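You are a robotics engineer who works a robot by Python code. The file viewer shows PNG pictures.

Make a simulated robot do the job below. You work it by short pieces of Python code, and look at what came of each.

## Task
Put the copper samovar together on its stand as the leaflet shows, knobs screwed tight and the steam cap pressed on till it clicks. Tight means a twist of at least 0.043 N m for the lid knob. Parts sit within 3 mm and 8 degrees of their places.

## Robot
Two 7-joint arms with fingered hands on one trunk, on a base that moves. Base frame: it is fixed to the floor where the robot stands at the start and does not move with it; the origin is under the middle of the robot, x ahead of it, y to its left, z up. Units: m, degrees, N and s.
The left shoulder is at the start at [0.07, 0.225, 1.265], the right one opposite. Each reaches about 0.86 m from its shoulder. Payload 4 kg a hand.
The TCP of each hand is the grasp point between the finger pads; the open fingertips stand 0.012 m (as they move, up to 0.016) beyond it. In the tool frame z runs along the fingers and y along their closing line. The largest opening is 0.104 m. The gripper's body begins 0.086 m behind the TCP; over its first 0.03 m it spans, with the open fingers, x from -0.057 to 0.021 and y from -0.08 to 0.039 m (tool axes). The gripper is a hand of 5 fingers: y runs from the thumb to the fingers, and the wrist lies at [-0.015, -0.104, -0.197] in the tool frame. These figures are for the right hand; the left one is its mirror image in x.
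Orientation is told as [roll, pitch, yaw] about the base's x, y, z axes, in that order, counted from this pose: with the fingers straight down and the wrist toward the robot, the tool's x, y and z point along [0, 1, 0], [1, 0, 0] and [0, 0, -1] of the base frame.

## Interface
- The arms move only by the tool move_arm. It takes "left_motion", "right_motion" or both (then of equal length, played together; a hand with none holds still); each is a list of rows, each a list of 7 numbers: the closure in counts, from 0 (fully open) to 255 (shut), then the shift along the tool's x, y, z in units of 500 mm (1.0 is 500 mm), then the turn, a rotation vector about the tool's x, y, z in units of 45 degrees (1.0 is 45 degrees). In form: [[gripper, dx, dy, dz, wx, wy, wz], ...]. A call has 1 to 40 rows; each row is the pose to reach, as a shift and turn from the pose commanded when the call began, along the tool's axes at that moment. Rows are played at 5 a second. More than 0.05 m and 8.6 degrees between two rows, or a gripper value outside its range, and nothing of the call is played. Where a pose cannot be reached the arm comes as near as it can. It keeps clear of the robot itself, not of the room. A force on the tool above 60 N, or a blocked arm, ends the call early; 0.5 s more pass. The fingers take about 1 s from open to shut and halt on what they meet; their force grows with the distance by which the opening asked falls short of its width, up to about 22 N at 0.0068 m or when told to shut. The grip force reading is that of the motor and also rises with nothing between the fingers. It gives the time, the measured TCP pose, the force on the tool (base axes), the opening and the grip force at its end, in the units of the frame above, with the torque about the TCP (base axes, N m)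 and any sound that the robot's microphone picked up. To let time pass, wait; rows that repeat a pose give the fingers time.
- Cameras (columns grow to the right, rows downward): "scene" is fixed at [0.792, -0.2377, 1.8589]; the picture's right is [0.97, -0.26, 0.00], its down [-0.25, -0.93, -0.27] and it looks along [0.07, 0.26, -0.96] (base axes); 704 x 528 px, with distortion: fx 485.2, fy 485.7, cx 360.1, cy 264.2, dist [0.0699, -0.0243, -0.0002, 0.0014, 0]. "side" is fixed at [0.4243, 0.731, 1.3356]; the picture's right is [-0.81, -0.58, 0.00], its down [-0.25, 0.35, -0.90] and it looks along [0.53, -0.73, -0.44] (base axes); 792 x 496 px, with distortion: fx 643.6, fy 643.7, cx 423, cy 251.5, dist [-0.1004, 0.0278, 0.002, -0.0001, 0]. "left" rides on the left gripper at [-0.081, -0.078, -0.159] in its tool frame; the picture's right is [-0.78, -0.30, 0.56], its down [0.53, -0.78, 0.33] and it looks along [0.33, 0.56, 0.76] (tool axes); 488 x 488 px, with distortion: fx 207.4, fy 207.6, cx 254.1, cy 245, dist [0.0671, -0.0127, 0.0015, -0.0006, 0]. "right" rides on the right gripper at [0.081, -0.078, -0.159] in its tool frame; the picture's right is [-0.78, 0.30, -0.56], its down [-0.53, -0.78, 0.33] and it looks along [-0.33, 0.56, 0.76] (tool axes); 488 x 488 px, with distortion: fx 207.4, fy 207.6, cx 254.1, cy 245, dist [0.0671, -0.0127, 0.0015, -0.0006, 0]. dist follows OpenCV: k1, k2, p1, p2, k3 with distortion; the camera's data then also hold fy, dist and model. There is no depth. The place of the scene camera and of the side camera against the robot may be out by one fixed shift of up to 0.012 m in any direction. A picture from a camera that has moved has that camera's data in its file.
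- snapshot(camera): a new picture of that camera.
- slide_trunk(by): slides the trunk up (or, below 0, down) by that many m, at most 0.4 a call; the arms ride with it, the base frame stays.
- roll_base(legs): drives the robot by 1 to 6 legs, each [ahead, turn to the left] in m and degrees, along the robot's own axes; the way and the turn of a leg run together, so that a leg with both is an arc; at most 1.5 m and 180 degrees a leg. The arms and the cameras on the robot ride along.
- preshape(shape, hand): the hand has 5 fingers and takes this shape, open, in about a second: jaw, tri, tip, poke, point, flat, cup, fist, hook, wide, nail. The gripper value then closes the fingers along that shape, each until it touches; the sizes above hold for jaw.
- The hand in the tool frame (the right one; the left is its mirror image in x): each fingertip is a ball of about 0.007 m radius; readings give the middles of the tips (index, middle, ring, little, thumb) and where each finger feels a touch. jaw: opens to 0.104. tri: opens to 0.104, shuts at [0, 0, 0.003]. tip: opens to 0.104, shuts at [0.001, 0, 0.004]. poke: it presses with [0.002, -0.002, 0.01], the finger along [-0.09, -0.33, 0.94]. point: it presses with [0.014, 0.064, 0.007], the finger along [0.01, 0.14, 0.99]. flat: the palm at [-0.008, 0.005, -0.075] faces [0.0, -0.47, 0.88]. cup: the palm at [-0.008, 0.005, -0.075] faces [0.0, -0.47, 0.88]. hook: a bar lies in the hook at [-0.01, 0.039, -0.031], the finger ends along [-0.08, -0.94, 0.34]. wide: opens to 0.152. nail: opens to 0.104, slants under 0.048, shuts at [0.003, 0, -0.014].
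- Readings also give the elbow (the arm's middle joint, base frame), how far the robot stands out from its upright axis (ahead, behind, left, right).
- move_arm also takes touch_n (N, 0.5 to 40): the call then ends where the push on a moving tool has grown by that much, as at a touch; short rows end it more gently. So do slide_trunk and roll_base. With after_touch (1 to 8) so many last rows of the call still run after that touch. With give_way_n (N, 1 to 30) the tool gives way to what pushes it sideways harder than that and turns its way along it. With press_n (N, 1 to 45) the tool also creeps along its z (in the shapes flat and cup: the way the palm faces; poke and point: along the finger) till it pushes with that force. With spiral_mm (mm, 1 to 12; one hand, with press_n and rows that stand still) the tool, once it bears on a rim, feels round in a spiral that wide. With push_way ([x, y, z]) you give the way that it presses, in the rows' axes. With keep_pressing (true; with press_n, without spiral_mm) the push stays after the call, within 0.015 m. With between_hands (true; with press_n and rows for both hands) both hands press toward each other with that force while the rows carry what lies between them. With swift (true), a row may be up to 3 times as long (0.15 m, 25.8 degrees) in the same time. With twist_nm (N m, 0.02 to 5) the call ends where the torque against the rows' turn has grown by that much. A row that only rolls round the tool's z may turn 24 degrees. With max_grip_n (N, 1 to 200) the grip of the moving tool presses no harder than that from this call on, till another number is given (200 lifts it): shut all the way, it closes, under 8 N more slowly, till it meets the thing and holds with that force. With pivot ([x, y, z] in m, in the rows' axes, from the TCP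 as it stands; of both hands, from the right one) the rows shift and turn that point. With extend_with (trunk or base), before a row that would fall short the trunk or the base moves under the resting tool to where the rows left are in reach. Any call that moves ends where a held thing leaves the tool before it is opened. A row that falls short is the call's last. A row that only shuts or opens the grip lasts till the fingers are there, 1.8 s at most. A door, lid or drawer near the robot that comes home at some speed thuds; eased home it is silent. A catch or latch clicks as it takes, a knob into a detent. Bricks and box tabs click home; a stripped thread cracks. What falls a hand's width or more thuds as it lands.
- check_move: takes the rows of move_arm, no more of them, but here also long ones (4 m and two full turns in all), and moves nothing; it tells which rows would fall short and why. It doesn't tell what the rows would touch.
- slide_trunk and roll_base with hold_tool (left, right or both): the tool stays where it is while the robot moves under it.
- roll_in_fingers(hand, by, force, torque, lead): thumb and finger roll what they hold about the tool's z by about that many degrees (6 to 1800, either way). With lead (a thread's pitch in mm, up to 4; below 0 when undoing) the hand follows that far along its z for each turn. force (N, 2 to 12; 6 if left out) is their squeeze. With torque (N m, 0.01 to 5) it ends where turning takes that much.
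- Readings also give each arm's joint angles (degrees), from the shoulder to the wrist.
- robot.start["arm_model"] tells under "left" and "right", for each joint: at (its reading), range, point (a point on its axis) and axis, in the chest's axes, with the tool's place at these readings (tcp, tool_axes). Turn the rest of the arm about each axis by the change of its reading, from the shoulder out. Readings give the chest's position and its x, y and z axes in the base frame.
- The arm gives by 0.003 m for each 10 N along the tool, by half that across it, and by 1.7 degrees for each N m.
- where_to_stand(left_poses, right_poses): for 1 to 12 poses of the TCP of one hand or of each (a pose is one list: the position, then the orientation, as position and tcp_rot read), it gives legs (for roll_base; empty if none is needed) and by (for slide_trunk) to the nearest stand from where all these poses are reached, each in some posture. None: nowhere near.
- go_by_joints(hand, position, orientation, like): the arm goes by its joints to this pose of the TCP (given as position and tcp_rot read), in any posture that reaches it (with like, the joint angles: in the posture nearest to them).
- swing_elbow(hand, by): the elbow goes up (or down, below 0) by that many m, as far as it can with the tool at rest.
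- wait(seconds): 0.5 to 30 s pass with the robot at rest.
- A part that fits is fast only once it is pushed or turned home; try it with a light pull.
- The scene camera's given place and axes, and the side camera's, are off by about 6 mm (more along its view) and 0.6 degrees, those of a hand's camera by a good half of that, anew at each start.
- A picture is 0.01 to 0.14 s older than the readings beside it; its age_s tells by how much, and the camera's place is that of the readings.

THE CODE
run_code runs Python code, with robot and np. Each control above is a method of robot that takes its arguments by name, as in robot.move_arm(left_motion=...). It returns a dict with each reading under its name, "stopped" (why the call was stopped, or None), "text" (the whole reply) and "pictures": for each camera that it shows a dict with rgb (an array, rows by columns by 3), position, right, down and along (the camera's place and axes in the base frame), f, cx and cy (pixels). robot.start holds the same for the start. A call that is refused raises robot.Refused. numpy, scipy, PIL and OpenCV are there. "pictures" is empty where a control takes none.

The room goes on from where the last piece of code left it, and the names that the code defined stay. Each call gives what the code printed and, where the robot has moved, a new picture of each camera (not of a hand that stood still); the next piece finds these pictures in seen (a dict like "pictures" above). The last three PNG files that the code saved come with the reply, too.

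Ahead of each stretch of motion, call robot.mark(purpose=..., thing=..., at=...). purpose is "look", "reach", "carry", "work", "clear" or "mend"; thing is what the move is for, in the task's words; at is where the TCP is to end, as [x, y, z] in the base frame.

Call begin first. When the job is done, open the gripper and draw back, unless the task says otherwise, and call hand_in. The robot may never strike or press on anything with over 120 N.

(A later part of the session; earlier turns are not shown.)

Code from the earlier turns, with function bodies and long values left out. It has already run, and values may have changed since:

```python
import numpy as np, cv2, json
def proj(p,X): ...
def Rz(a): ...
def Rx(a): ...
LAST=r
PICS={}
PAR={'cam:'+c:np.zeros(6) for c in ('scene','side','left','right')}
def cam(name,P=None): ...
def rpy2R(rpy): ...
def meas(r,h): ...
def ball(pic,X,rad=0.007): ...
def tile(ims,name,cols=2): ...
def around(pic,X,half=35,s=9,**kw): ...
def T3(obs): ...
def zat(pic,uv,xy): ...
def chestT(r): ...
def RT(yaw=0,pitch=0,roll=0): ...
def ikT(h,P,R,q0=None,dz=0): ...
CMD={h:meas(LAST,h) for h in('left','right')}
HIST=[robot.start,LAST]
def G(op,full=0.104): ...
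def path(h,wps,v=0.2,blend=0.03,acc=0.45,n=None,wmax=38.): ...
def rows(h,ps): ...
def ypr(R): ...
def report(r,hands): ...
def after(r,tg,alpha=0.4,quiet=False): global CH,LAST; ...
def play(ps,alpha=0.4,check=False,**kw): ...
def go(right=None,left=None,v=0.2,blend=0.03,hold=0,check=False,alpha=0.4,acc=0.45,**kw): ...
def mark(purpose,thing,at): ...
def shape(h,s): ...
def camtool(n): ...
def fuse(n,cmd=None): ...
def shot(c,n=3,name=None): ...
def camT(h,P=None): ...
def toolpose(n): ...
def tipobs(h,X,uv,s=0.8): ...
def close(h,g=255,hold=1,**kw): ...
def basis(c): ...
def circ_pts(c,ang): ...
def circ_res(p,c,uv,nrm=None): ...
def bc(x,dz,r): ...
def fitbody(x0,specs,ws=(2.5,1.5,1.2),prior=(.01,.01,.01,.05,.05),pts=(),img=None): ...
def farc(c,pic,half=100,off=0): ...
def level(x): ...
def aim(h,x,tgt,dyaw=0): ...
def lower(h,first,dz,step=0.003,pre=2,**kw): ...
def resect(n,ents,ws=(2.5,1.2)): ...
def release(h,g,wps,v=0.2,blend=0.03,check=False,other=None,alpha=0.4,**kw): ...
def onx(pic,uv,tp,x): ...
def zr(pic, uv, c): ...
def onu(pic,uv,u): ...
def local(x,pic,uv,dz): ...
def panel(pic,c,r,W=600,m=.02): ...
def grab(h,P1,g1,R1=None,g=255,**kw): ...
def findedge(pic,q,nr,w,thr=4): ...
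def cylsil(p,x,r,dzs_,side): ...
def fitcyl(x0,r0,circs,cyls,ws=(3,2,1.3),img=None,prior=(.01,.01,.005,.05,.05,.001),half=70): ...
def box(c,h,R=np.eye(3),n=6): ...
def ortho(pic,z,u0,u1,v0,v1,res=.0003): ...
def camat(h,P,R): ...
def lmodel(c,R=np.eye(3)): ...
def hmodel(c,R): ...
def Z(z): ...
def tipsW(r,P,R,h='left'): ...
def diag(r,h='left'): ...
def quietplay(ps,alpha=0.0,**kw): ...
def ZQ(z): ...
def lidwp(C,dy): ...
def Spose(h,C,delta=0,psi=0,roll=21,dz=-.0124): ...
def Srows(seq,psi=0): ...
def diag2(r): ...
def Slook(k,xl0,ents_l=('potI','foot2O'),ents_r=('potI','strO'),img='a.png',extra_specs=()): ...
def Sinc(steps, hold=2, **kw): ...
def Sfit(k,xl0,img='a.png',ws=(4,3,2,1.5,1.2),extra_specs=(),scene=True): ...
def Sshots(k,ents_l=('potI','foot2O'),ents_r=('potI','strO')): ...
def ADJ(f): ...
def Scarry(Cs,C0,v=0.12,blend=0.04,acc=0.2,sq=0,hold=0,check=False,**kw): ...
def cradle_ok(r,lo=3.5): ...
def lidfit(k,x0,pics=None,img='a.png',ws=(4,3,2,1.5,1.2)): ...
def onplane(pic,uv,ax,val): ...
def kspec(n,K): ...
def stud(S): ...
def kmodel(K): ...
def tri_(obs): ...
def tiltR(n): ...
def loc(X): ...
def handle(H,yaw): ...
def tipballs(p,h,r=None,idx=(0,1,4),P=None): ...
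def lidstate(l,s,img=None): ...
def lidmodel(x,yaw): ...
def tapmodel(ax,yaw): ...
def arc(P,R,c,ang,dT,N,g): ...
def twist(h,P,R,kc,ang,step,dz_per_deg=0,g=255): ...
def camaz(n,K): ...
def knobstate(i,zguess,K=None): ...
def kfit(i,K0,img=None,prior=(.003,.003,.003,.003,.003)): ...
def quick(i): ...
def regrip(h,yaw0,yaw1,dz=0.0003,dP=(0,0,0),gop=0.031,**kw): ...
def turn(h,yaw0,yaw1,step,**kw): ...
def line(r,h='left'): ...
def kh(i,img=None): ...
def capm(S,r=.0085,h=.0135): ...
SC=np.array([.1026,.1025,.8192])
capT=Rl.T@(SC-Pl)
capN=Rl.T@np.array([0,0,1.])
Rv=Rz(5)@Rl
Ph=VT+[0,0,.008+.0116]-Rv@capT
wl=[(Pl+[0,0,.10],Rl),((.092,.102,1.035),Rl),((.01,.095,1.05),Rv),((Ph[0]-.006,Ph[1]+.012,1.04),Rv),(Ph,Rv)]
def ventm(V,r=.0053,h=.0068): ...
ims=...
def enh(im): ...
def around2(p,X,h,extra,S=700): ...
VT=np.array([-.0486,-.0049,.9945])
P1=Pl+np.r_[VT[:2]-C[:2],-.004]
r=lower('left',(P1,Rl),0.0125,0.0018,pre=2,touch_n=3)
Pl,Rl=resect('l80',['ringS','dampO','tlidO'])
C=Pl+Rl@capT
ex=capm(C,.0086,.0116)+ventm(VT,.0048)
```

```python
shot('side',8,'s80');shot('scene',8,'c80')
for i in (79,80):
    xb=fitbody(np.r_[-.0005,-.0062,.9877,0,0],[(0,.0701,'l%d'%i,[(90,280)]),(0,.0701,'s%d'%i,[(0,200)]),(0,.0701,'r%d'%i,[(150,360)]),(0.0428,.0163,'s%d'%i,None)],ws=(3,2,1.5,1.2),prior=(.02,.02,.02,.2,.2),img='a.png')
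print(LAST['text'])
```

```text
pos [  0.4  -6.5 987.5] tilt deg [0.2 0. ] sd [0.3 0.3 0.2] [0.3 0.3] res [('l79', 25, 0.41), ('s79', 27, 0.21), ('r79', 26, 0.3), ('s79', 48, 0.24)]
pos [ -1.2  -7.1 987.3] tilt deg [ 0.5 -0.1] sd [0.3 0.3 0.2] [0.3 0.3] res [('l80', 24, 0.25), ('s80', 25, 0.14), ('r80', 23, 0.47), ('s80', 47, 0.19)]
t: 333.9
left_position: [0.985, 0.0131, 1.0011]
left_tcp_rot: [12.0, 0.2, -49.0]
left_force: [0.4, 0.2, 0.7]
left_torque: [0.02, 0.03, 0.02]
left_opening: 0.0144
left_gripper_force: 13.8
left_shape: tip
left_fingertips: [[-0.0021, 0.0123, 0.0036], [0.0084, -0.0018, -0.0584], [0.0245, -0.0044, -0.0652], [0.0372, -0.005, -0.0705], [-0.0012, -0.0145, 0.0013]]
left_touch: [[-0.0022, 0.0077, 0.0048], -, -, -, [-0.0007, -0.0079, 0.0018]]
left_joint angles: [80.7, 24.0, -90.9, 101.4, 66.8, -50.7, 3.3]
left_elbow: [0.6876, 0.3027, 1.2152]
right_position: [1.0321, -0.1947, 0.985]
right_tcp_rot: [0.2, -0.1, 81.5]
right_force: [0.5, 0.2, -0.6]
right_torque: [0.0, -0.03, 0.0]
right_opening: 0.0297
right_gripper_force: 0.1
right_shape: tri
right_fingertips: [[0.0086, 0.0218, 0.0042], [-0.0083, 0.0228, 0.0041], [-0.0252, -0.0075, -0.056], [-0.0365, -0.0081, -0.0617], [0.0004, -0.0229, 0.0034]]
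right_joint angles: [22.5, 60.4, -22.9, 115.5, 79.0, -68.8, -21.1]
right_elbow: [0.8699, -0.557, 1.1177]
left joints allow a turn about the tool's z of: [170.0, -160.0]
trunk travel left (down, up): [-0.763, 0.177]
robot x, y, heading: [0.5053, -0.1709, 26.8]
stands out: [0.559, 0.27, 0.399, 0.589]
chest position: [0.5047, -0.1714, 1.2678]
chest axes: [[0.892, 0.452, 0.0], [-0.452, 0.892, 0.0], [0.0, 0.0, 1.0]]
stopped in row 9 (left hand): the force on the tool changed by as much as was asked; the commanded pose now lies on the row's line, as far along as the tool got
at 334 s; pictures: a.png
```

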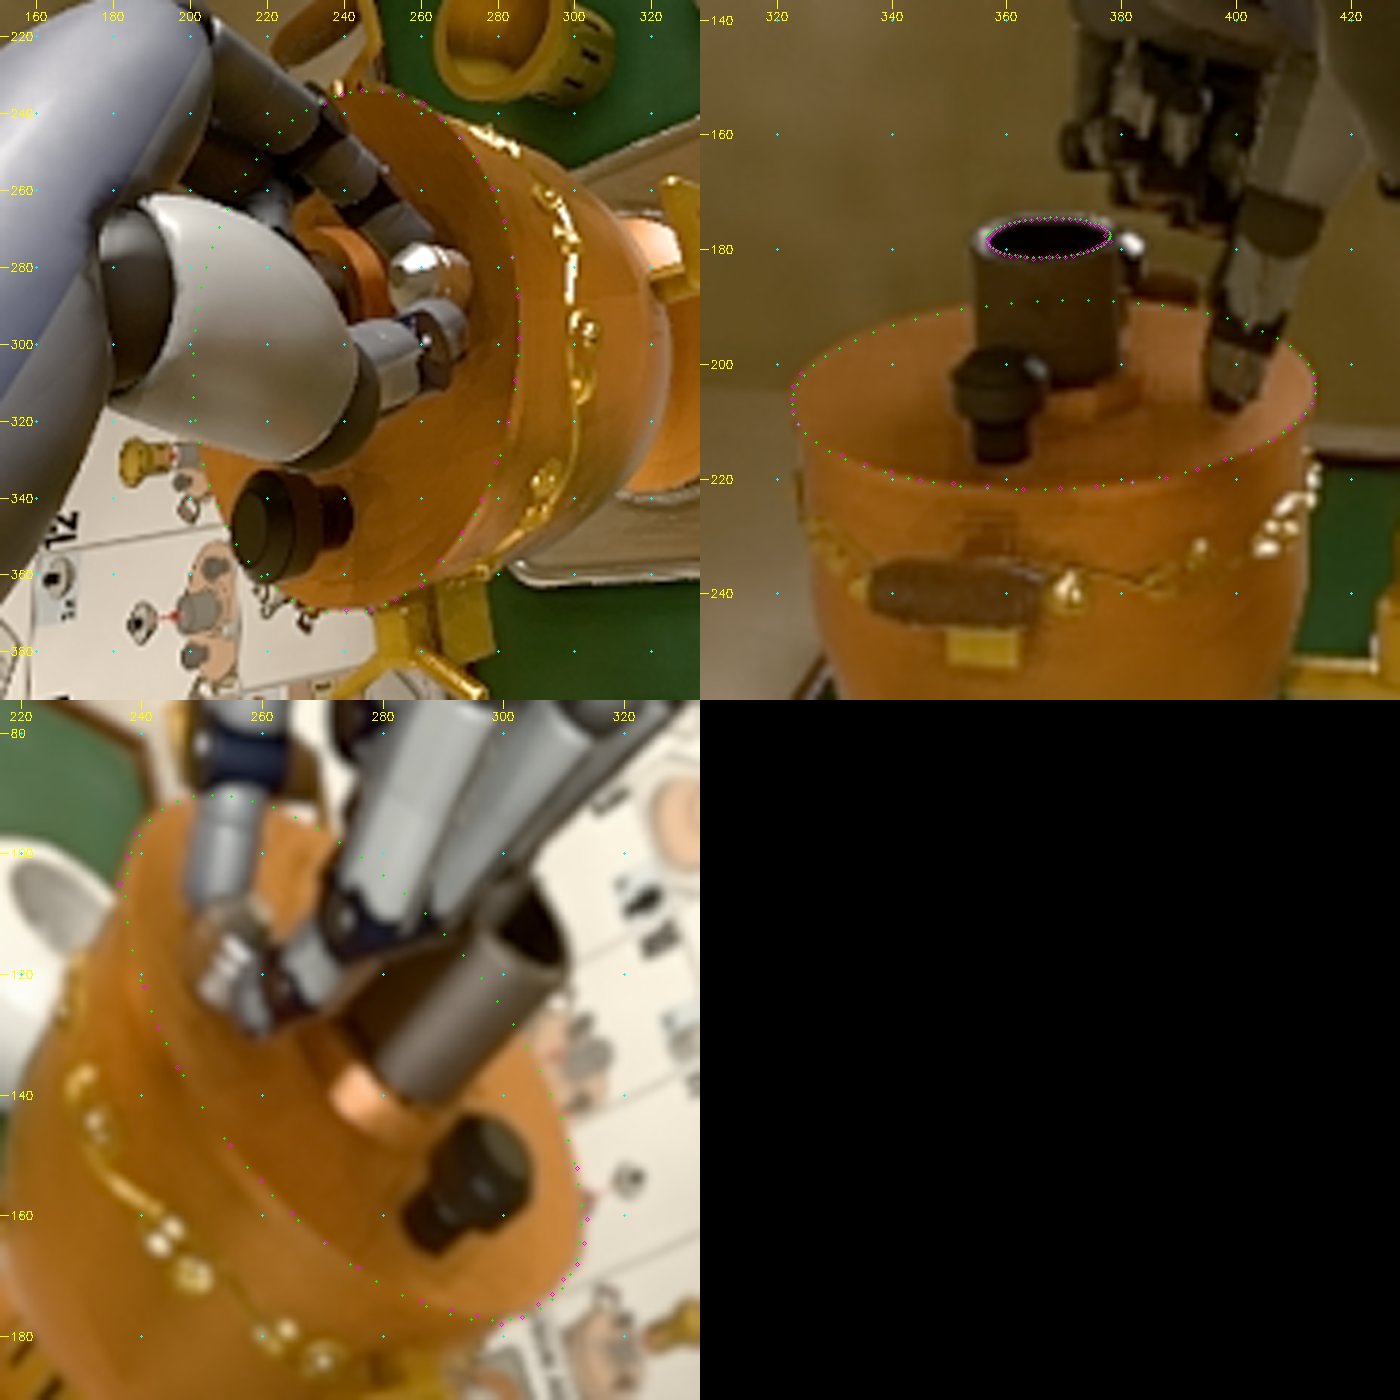

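```python
CMD['left']=(Pl,Rl)
mark('work','steam cap (press on)',Pl-[0,0,.001])
dn=[float(x) for x in Rl.T@np.array([0,0,-1.])]
r=robot.move_arm(left_motion=[[255,0,0,0,0,0,0]]*6,press_n=12,push_way=dn,max_grip_n=20)
after(r,{},quiet=True);report(r,['left']);print(r['left_fingertips']);print(r['text'][-500:])
for c,n in [('left','l81'),('right','r81'),('side','s81')]: shot(c,8,n)
resect('r81',['dampO','tlidO','ringS','strO','bowlO'])
Pl,Rl=resect('l81',['ringS','dampO','tlidO'])
i=81;xb=fitbody(np.r_[-.0012,-.007,.9875,0,0],[(0,.0701,'l%d'%i,[(90,280)]),(0,.0701,'s%d'%i,[(0,200)]),(0,.0701,'r%d'%i,[(150,360)]),(0.0428,.0163,'s%d'%i,None)],ws=(3,2,1.5,1.2),prior=(.02,.02,.02,.2,.2))
C=Pl+Rl@capT;print(C)
ex=capm(C,.0086,.0116)
tile([around2('l81',C-[0,0,.004],22,ex),around2('r81',C-[0,0,.004],22,ex)],'a.png',2)
```

```text
t 335.3 stopped: None
   left_mean force: [-0.72, 0.35, 8.71]
   left_touch: [[-0.001, 0.008, 0.003], -, -, -, [-0.0008, -0.0101, 0.0039]]
   right_mean force: [-0.06, -0.16, 0.02]
   left joints allow a turn about the tool's z of: [170.0, -100.0]
left P [ -50.6   -7.  1000.4] ypr [-75.2  -0.2  12.3] F [-1.3 -0.5 12.1] M [0.07 0.05 0.05] open 0.0144 grip 19.0 tip q [80.3, 23.9, -91.0, 101.2, 66.2, -50.3, 3.3]
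[[-0.0007, 0.011, 0.0032], [0.0084, -0.0018, -0.0584], [0.0245, -0.0044, -0.0652], [0.0372, -0.005, -0.0705], [-0.0012, -0.0145, 0.0013]]
0075, -0.056], [-0.0365, -0.0081, -0.0617], [0.0004, -0.0229, 0.0034]]
right_joint angles: [22.5, 60.4, -22.9, 115.5, 79.0, -68.8, -21.1]
right_elbow: [0.8699, -0.557, 1.1177]
left joints allow a turn about the tool's z of: [170.0, -100.0]
trunk travel left (down, up): [-0.763, 0.177]
robot x, y, heading: [0.5053, -0.1709, 26.8]
stands out: [0.558, 0.27, 0.398, 0.588]
chest position: [0.5033, -0.1714, 1.2674]
chest axes: [[0.892, 0.452, 0.0012], [-0.452, 0.892, -0.0001], [-0.0011, -0.0004, 1.0]]
r81 tool [ -98.3 -212.2  985.2] [55.24  0.01  0.05] corr [ 0.2 -0.2 -0.1]
l81 tool [ -51.3   -7.  1000.1] [-75.26  -0.1   12.28] corr [-0.1  0.5 -0.1]
pos [ -1.2  -7.7 987.1] tilt deg [ 0.4 -0.2] sd [0.3 0.3 0.2] [0.3 0.3] res [('l81', 23, 0.27), ('s81', 27, 0.2), ('r81', 23, 0.48), ('s81', 48, 0.18)]
[-0.0502 -0.0069  0.9984]
at 335 s; pictures: scene, side, a.png
```

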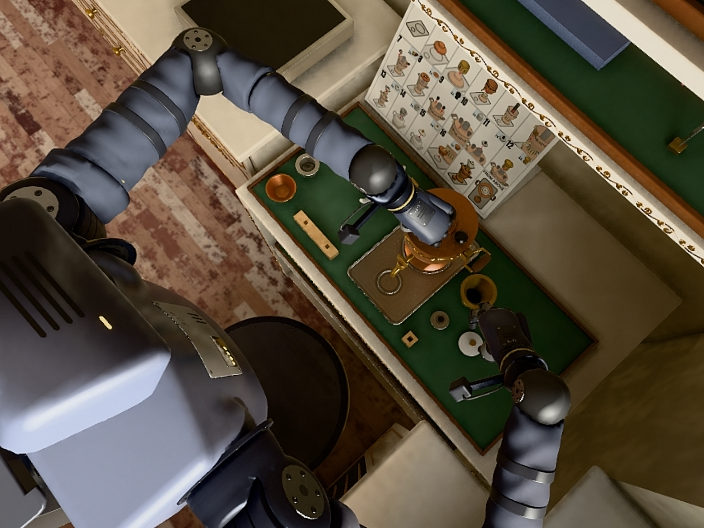

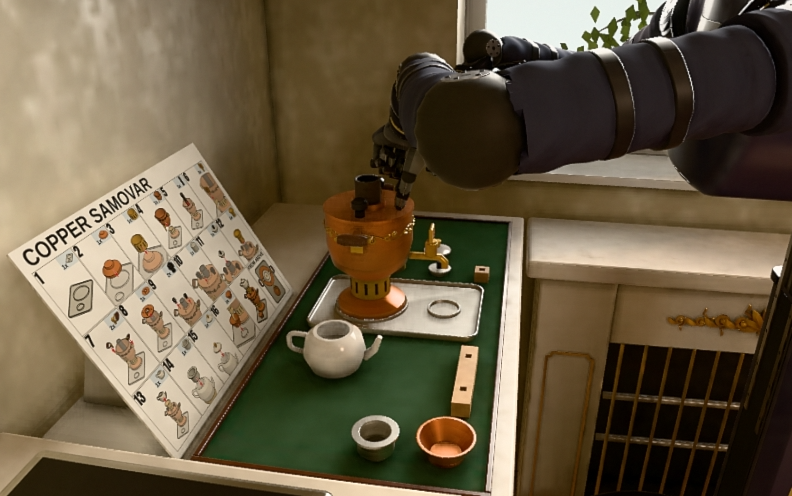

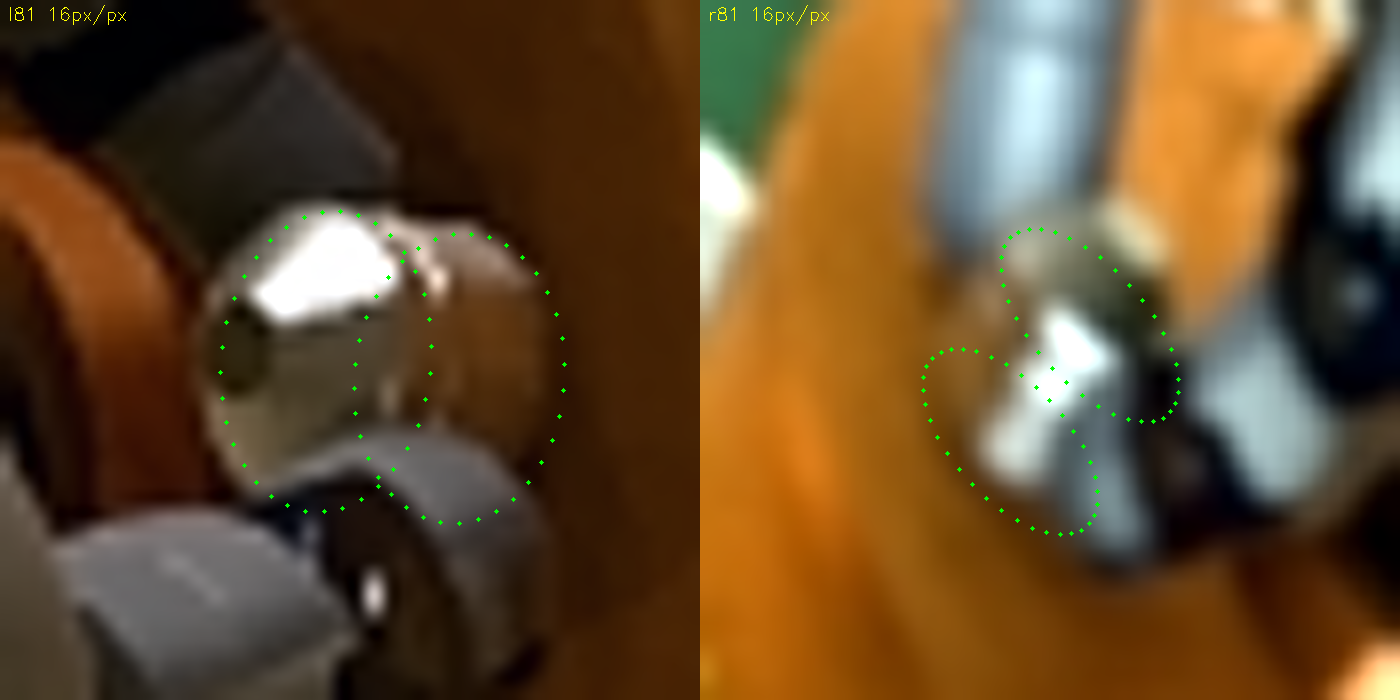

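```python
r=robot.move_arm(left_motion=[[255,0,0,0,0,0,0]]*6,press_n=18,push_way=dn,max_grip_n=200)
after(r,{},quiet=True);report(r,['left']);print(r['left_fingertips']);print([k for k in r if not k.startswith(('left','right'))])
def capstate(i):
    for c,n in [('left','l%d'%i),('right','r%d'%i),('side','s%d'%i)]: shot(c,8,n)
    resect('r%d'%i,['dampO','tlidO','ringS','strO','bowlO'])
    Pl,Rl=resect('l%d'%i,['ringS','dampO','tlidO'])
    xb=fitbody(np.r_[-.0012,-.007,.9875,0,0],[(0,.0701,'l%d'%i,[(90,280)]),(0,.0701,'s%d'%i,[(0,200)]),(0,.0701,'r%d'%i,[(150,360)]),(0.0428,.0163,'s%d'%i,None)],ws=(3,2,1.5,1.2),prior=(.02,.02,.02,.2,.2))
    C=xb[:3]+[-.049,.0012,.0116]
    ex=capm(C,.0086,.0116)
    tile([around2('l%d'%i,C-[0,0,.004],22,ex),around2('r%d'%i,C-[0,0,.004],22,ex)],'a.png',2);return Pl,Rl,xb
Pl,Rl,xb=capstate(82)
```

```text
t 336.8 stopped: None
   left_mean force: [-1.54, 0.01, 16.51]
   left_touch: [[-0.0021, 0.0086, 0.0048], -, -, -, [-0.0003, -0.0103, 0.004]]
   right_mean force: [0.07, -0.13, -0.05]
   left joints allow a turn about the tool's z of: [170.0, -100.0]
left P [ -51.7   -6.4 1000.1] ypr [-75.1  -0.3  12.2] F [-1.5  0.4 16.2] M [0.   0.05 0.04] open 0.0138 grip 22.2 tip q [80.1, 23.8, -90.9, 101.3, 65.9, -50.1, 3.5]
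[[-0.0016, 0.0115, 0.0033], [0.0084, -0.0018, -0.0584], [0.0245, -0.0044, -0.0652], [0.0372, -0.005, -0.0705], [-0.0014, -0.0139, 0.0015]]
['stopped', 'text', 't', 'trunk travel left (down, up)', 'robot x, y, heading', 'stands out', 'chest position', 'chest axes', 'pictures']
r82 tool [ -99.  -212.2  985.6] [55.25 -0.02  0.03] corr [ 0. -0. -0.]
l82 tool [-52.3  -7.2 999.9] [-75.15  -0.35  12.14] corr [-0.1  0.1  0.2]
pos [ -2.9  -8.5 987.7] tilt deg [-0.5 -0.6] sd [0.3 0.3 0.2] [0.3 0.3] res [('l82', 23, 0.3), ('s82', 26, 0.23), ('r82', 20, 0.33), ('s82', 47, 0.3)]
at 337 s; pictures: scene, side, a.png
```

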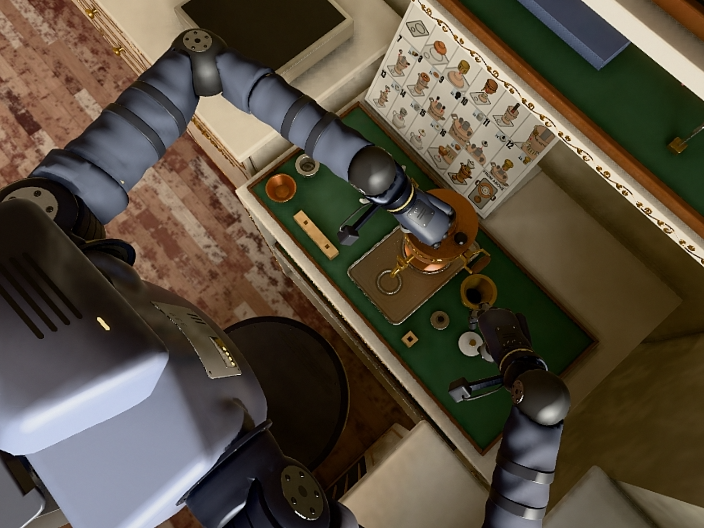

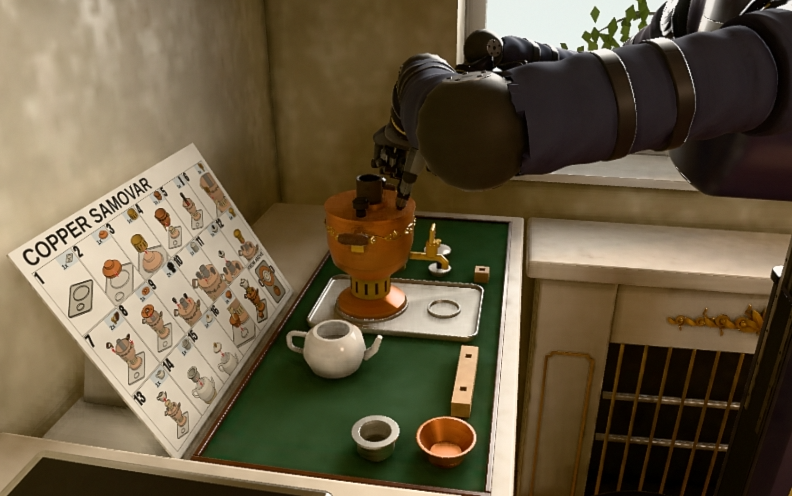

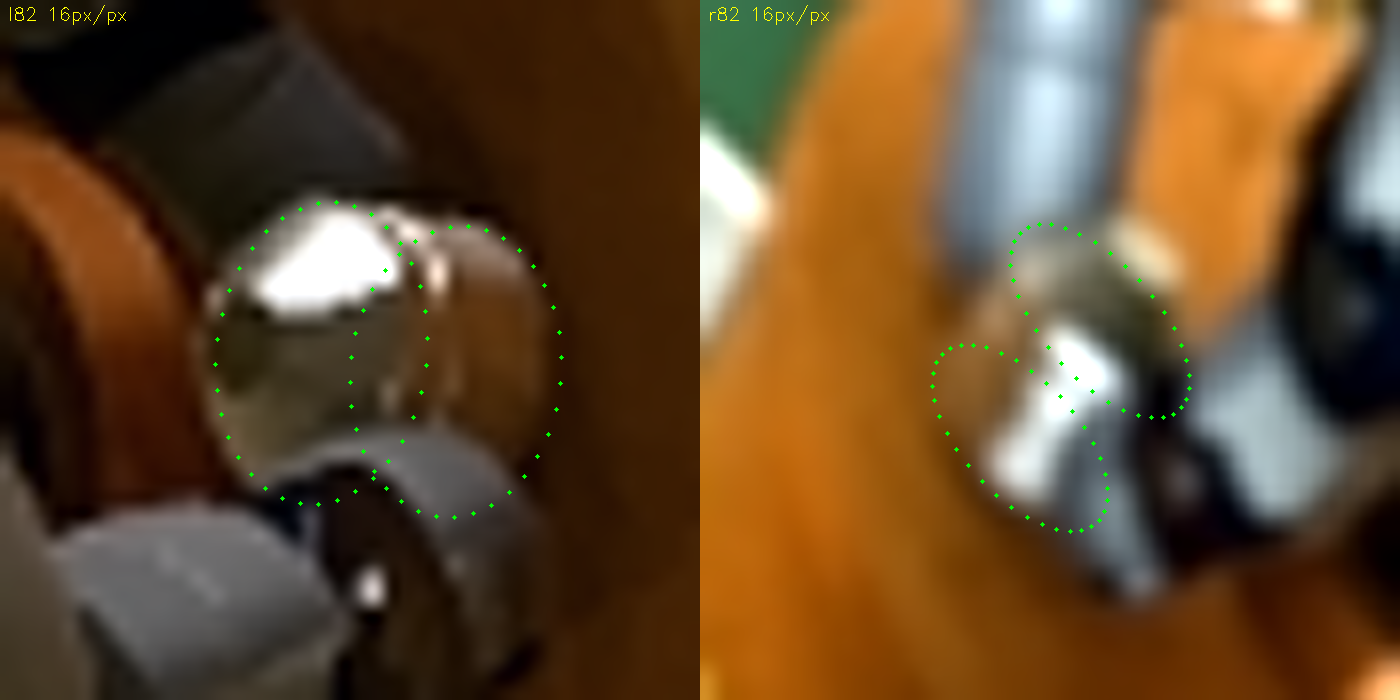

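```python
import re
ks=set()
for h in HIST:
    ks|=set(h.keys())
    for l in h['text'].split('\n'):
        if re.search('sound|click|heard|thud|microphone',l): print(h['t'],l)
print(sorted(ks))
def capfit(i,C0,img=None):
    l,rr='l%d'%i,'r%d'%i;a=camaz(l,C0);b=camaz(rr,C0)
    sp=[(0,.0087,l,((a+95,a+265),),dict(thr=3)),(-.0116,.0087,l,((a-20,a+90),),dict(thr=2)),(-.0116,.0087,rr,((b-10,b+88),),dict(thr=2))]
    return fitbody(np.r_[C0,0,0],sp,ws=(1.5,1.2),prior=(.003,.003,.003,.05,.05),img=img)
capfit(79,np.array([-.0504,-.0036,1.0147]))
capfit(80,np.array([-.0495,-.0060,.9998]))
capfit(81,np.array([-.0502,-.0069,.9998]))
xc=capfit(82,np.array([-.0518,-.0072,.9998]),'a.png')
```

```text
['arm_model', 'chest axes', 'chest position', 'fingers rolled', "left joints allow a turn about the tool's z of", 'left_elbow', 'left_fingertips', 'left_force', 'left_gripper_force', 'left_joint angles', 'left_mean force', 'left_opening', 'left_position', 'left_shape', 'left_tcp_rot', 'left_torque', 'left_touch', 'pictures', "right joints allow a turn about the tool's z of", 'right_elbow', 'right_fingertips', 'right_force', 'right_gripper_force', 'right_joint angles', 'right_mean force', 'right_opening', 'right_position', 'right_shape', 'right_tcp_rot', 'right_torque', 'right_touch', 'robot x, y, heading', 'stands out', 'stopped', 'stopped in row 10 (left hand)', 'stopped in row 10 (right hand)', 'stopped in row 11 (left hand)', 'stopped in row 3 (left hand)', 'stopped in row 4 (left hand)', 'stopped in row 5 (left hand)', 'stopped in row 7 (left hand)', 'stopped in row 7 (right hand)', 'stopped in row 9 (left hand)', 'stopped in row 9 (right hand)', 'strokes', 't', 'text', 'trunk travel left (down, up)']
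pos [ -51.3   -3.1 1015.3] tilt deg [ 1.7 -2. ] sd [0.5 0.3 0.3] [3.5 2.9] res [('l79', 23, 0.24), ('l79', 15, 0.09), ('r79', 12, 0.12)]
pos [ -51.    -6.1 1001.2] tilt deg [ 1.7 -2.6] sd [0.5 0.3 0.3] [3.3 2.9] res [('l80', 23, 0.21), ('l80', 15, 0.11), ('r80', 14, 0.05)]
pos [ -50.9   -6.7 1001.1] tilt deg [ 3.1 -0.6] sd [0.6 0.4 0.4] [4.  2.8] res [('l81', 23, 0.29), ('l81', 15, 0.16), ('r81', 12, 0.13)]
pos [ -51.6   -7.1 1000.1] tilt deg [1.6 1.5] sd [0.6 0.4 0.4] [3.7 3.4] res [('l82', 23, 0.28), ('l82', 15, 0.13), ('r82', 12, 0.06)]
at 337 s; pictures: a.png
```

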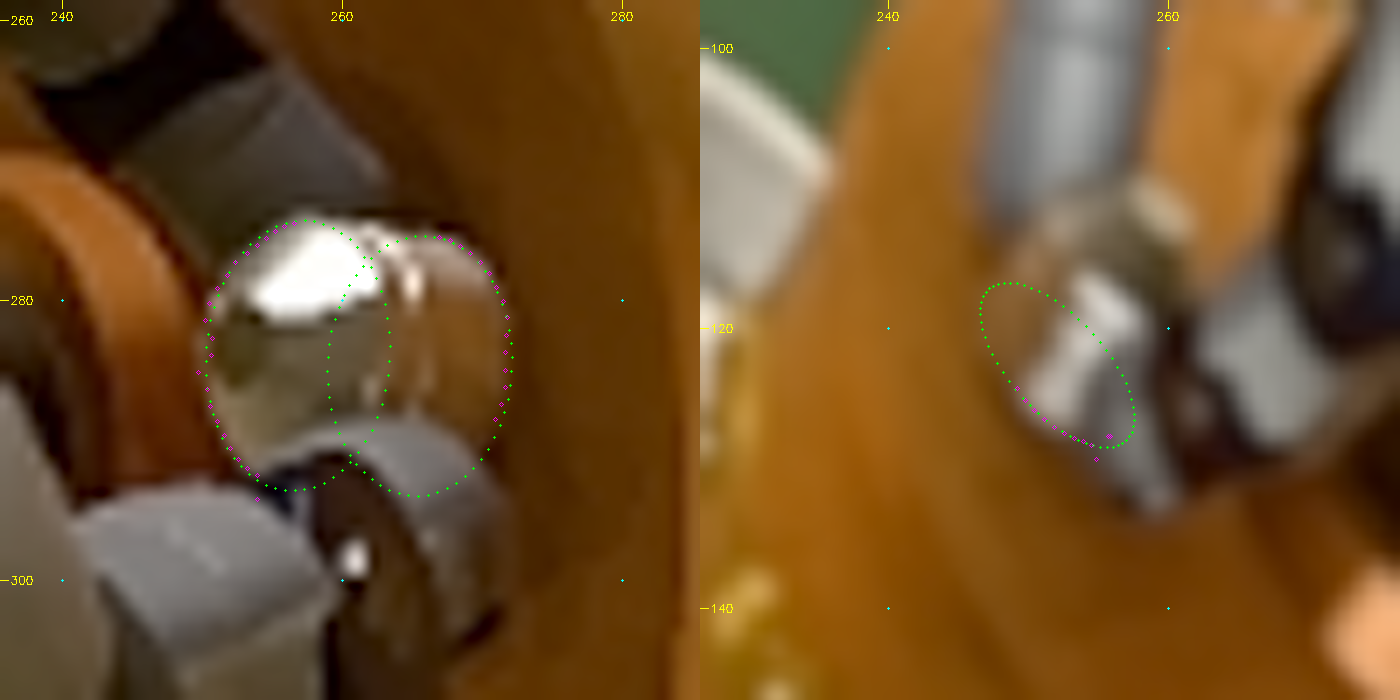

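```python
d=Rl.T@np.array([.002,.0007,0])/0.5
r=robot.move_arm(left_motion=[[255,*[float(x) for x in d*min(k/4,1)],0,0,0] for k in range(1,8)],press_n=25,push_way=dn)
after(r,{},quiet=True);report(r,['left']);print(r['left_fingertips']);print([k for k in r if not k.startswith(('left','right'))])
Pl,Rl,xb=capstate(83)
xc=capfit(83,np.array([-.0505,-.0068,.9998]))
```

```text
t 338.4 stopped: None
   left_mean force: [-3.45, -0.39, 25.23]
   left_touch: [[-0.0018, 0.0088, 0.005], -, -, -, [-0.0006, -0.0108, 0.0051]]
   right_mean force: [0.24, -0.05, 0.28]
   left joints allow a turn about the tool's z of: [170.0, -100.0]
left P [-50.   -5.5 999.3] ypr [-75.1  -0.7  12.3] F [-2.8  1.6 24.8] M [0.07 0.11 0.02] open 0.0138 grip 21.7 tip q [79.9, 23.9, -90.8, 101.0, 66.0, -49.8, 3.0]
[[-0.0016, 0.0115, 0.0033], [0.0084, -0.0018, -0.0584], [0.0245, -0.0044, -0.0652], [0.0372, -0.005, -0.0705], [0.0003, -0.0133, 0.0019]]
['stopped', 'text', 't', 'trunk travel left (down, up)', 'robot x, y, heading', 'stands out', 'chest position', 'chest axes', 'pictures']
r83 tool [-100.  -212.   986.5] [55.24 -0.03 -0.08] corr [-0.   0.5  0.3]
l83 tool [-51.1  -6.8 999.5] [-75.23  -0.69  12.27] corr [-0.6 -0.3  0.1]
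pos [ -2.1  -8.  987.6] tilt deg [-0.2 -0.5] sd [0.2 0.2 0.2] [0.3 0.3] res [('l83', 24, 0.19), ('s83', 27, 0.19), ('r83', 22, 0.26), ('s83', 48, 0.21)]
pos [ -51.1   -6.7 1000.6] tilt deg [0.9 0.4] sd [0.5 0.3 0.4] [3.2 2.7] res [('l83', 23, 0.26), ('l83', 15, 0.19), ('r83', 9, 0.06)]
at 338 s; pictures: scene, side, a.png
```

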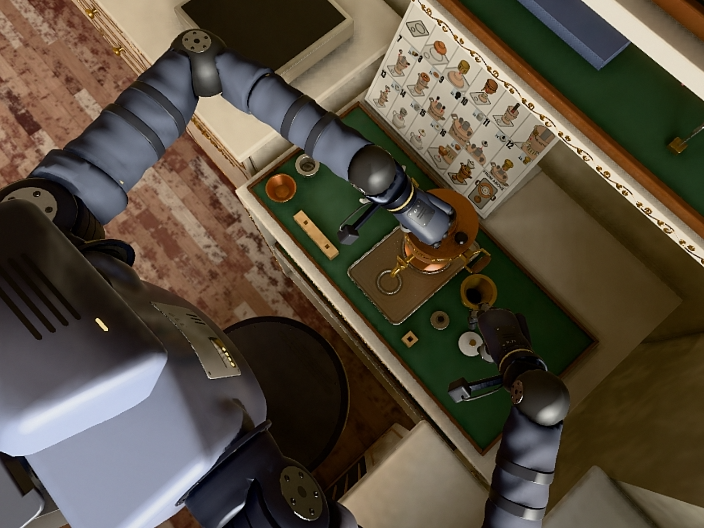

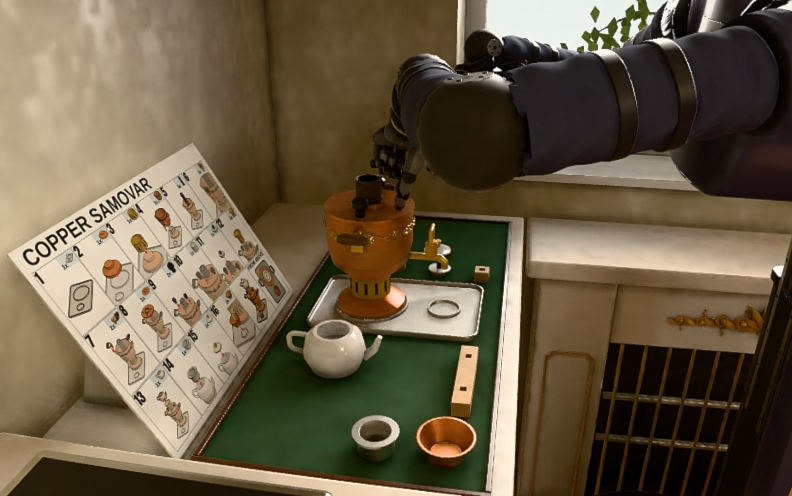

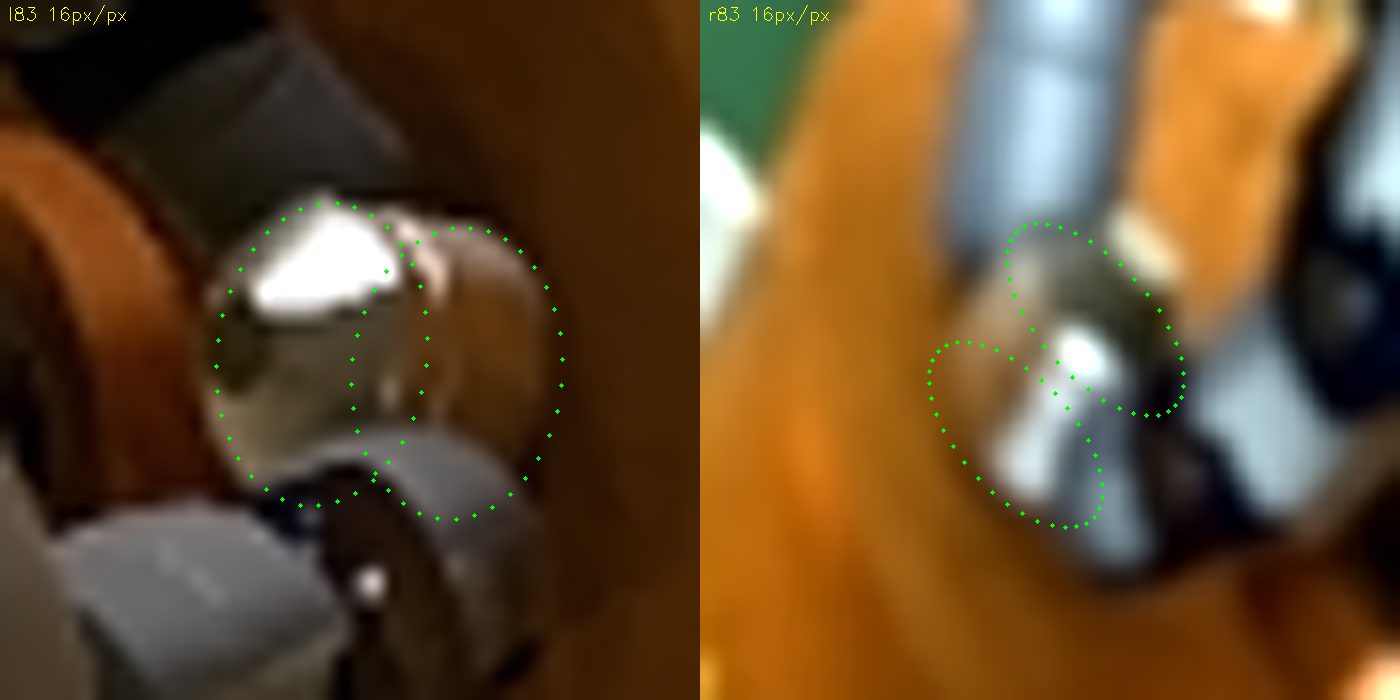

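```python
mark('work','steam cap (light pull to check)',Pl+[0,0,.003])
def rel(h,dT,n,hold=2,g=255,**kw):
    R=meas(LAST,h)[1];d=R.T@np.array(dT)/0.5
    r=robot.move_arm(**{h+'_motion':[[g,*[float(x) for x in d*min(k/n,1)],0,0,0] for k in range(1,n+hold+1)]},**kw)
    after(r,{},quiet=True);report(r,[h]);print(r[h+'_fingertips'][0],r[h+'_fingertips'][4]);return r
r=rel('left',(-.0008,0,.004),2,hold=2)
```

```text
t 339.3 stopped: None
   left_mean force: [-0.74, -0.33, 17.57]
   left_touch: [[-0.0016, 0.0084, 0.0052], -, -, -, [-0.0006, -0.0101, 0.0035]]
   right_mean force: [0.05, 0.52, 0.22]
   left joints allow a turn about the tool's z of: [170.0, -100.0]
left P [-49.8  -5.1 999.4] ypr [-75.3  -0.6  12.3] F [-1.5 -0.9 17.2] M [-0.05  0.01  0.01] open 0.0137 grip 21.8 tip q [79.9, 24.1, -90.8, 101.2, 66.0, -49.9, 3.0]
[-0.0016, 0.0115, 0.0033] [0.0003, -0.0133, 0.0019]
at 339 s; pictures: scene, side
```

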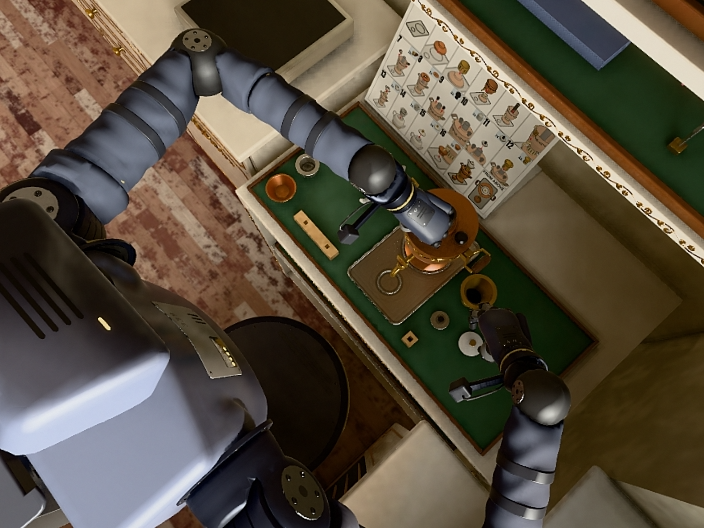

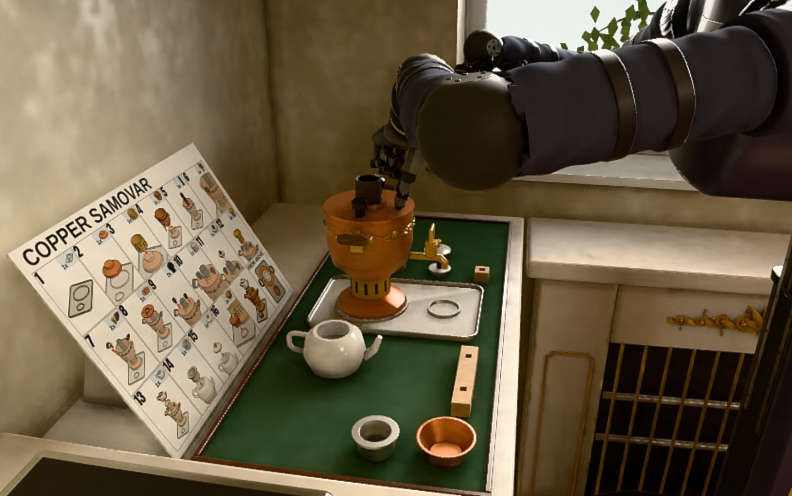

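```python
r=rel('left',(-.0012,0,.0125),5,hold=4)
Pl,Rl,xb=capstate(84)
xc=capfit(84,Pl+Rl@capT+[0,0,.0015])
```

```text
t 341.2 stopped: None
   left_mean force: [0.27, -0.13, -0.06]
   left_touch: [[-0.0012, 0.0083, 0.0033], -, -, -, [0.0004, -0.0088, 0.0022]]
   right_mean force: [0.29, 0.05, 0.28]
   left joints allow a turn about the tool's z of: [170.0, -160.0]
left P [ -49.5   -4.4 1003.1] ypr [-75.    0.1  11.9] F [ 0.7 -0.4  0.1] M [0.02 0.   0.  ] open 0.0131 grip 22.1 tip q [80.4, 24.3, -90.5, 101.6, 66.8, -51.0, 2.9]
[-0.0015, 0.0112, 0.003] [0.0003, -0.0133, 0.0019]
r84 tool [ -97.3 -212.5  985.2] [55.23  0.02  0.06] corr [0.4 0.4 0.2]
l84 tool [ -50.6   -3.8 1001.9] [-75.09   0.18  11.9 ] corr [-0.7  0.5 -0.3]
pos [ -0.8  -7.1 987.5] tilt deg [ 0.3 -0.1] sd [0.3 0.3 0.2] [0.3 0.3] res [('l84', 22, 0.33), ('s84', 27, 0.14), ('r84', 23, 0.45), ('s84', 48, 0.19)]
pos [ -49.9   -3.9 1002. ] tilt deg [2.3 1.3] sd [0.6 0.3 0.4] [4.1 3.3] res [('l84', 22, 0.26), ('l84', 15, 0.12), ('r84', 10, 0.09)]
at 341 s; pictures: scene, side, a.png
```

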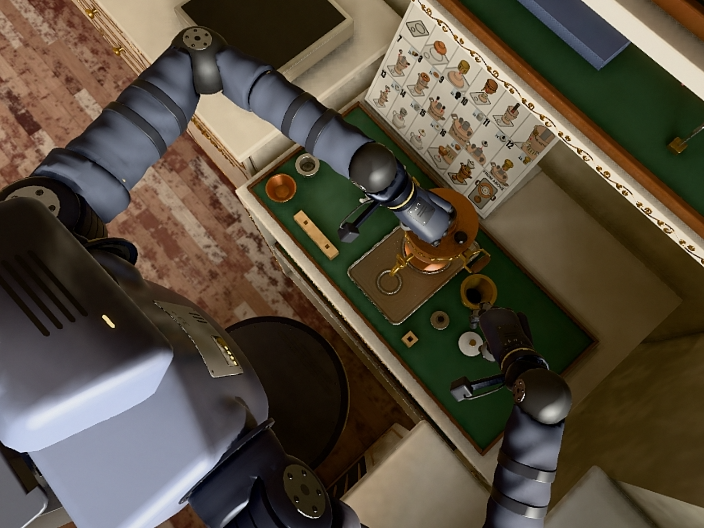

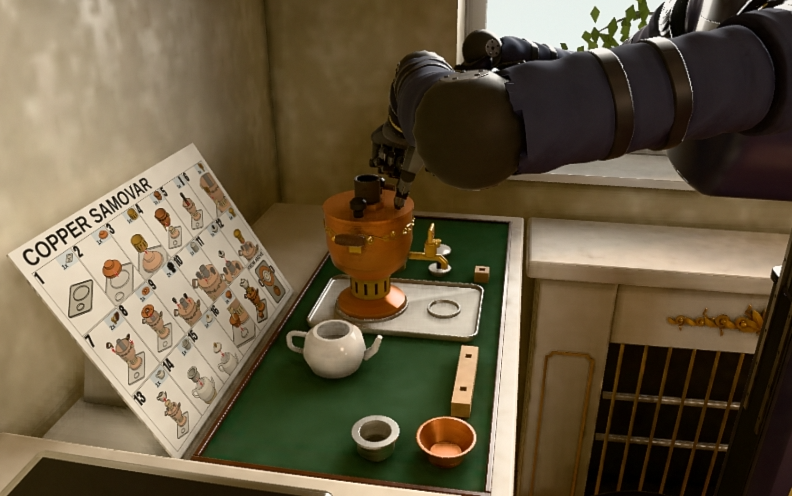

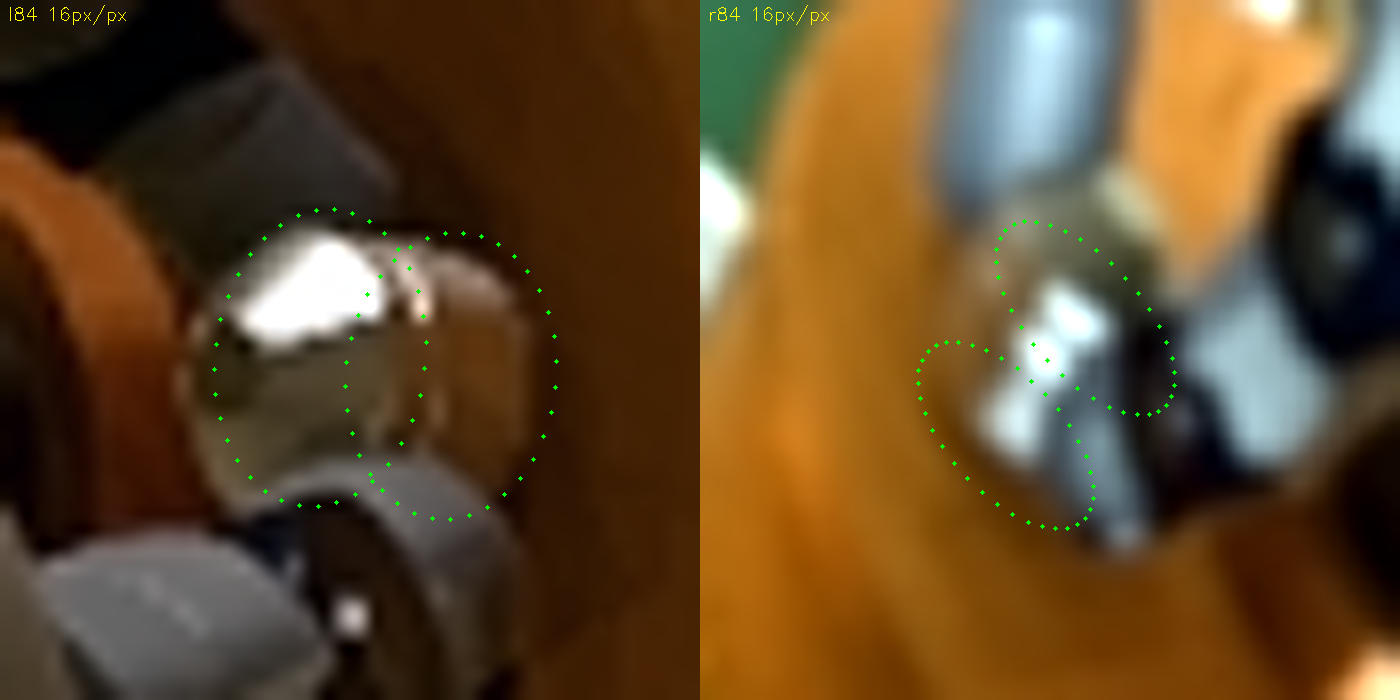

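```python
r=rel('left',(0,-.001,.003),2,hold=4)
Pl,Rl,xb=capstate(85)
xc=capfit(85,Pl+Rl@capT+[0,0,.0015])
```

```text
t 342.5 stopped: None
   left_mean force: [-0.3, -0.13, 0.0]
   left_touch: [[-0.0011, 0.0077, 0.0025], -, -, -, [-0.0001, -0.008, 0.0012]]
   right_mean force: [-0.03, -0.05, 0.18]
   left joints allow a turn about the tool's z of: [170.0, -160.0]
left P [ -49.4   -5.5 1004.3] ypr [-75.    0.1  11.9] F [0.5 0.1 0.1] M [ 0.01 -0.    0.  ] open 0.013 grip 22.3 tip q [80.6, 24.0, -90.4, 101.4, 66.9, -51.2, 3.0]
[-0.0021, 0.0102, 0.0039] [0.0003, -0.0133, 0.0019]
r85 tool [ -97.3 -212.4  984.9] [55.24  0.01  0.07] corr [0.5 0.4 0. ]
l85 tool [ -50.5   -5.5 1004.2] [-75.11   0.16  11.92] corr [-0.1  0.5 -0. ]
pos [ -0.6  -7.8 987.3] tilt deg [ 0.3 -0.2] sd [0.3 0.3 0.2] [0.3 0.3] res [('l85', 21, 0.25), ('s85', 26, 0.21), ('r85', 25, 0.44), ('s85', 48, 0.2)]
pos [ -49.7   -5.4 1004. ] tilt deg [1.2 2.5] sd [0.5 0.4 0.4] [3.7 3.6] res [('l85', 23, 0.19), ('l85', 15, 0.07), ('r85', 9, 0.4)]
at 343 s; pictures: scene, side, a.png
```

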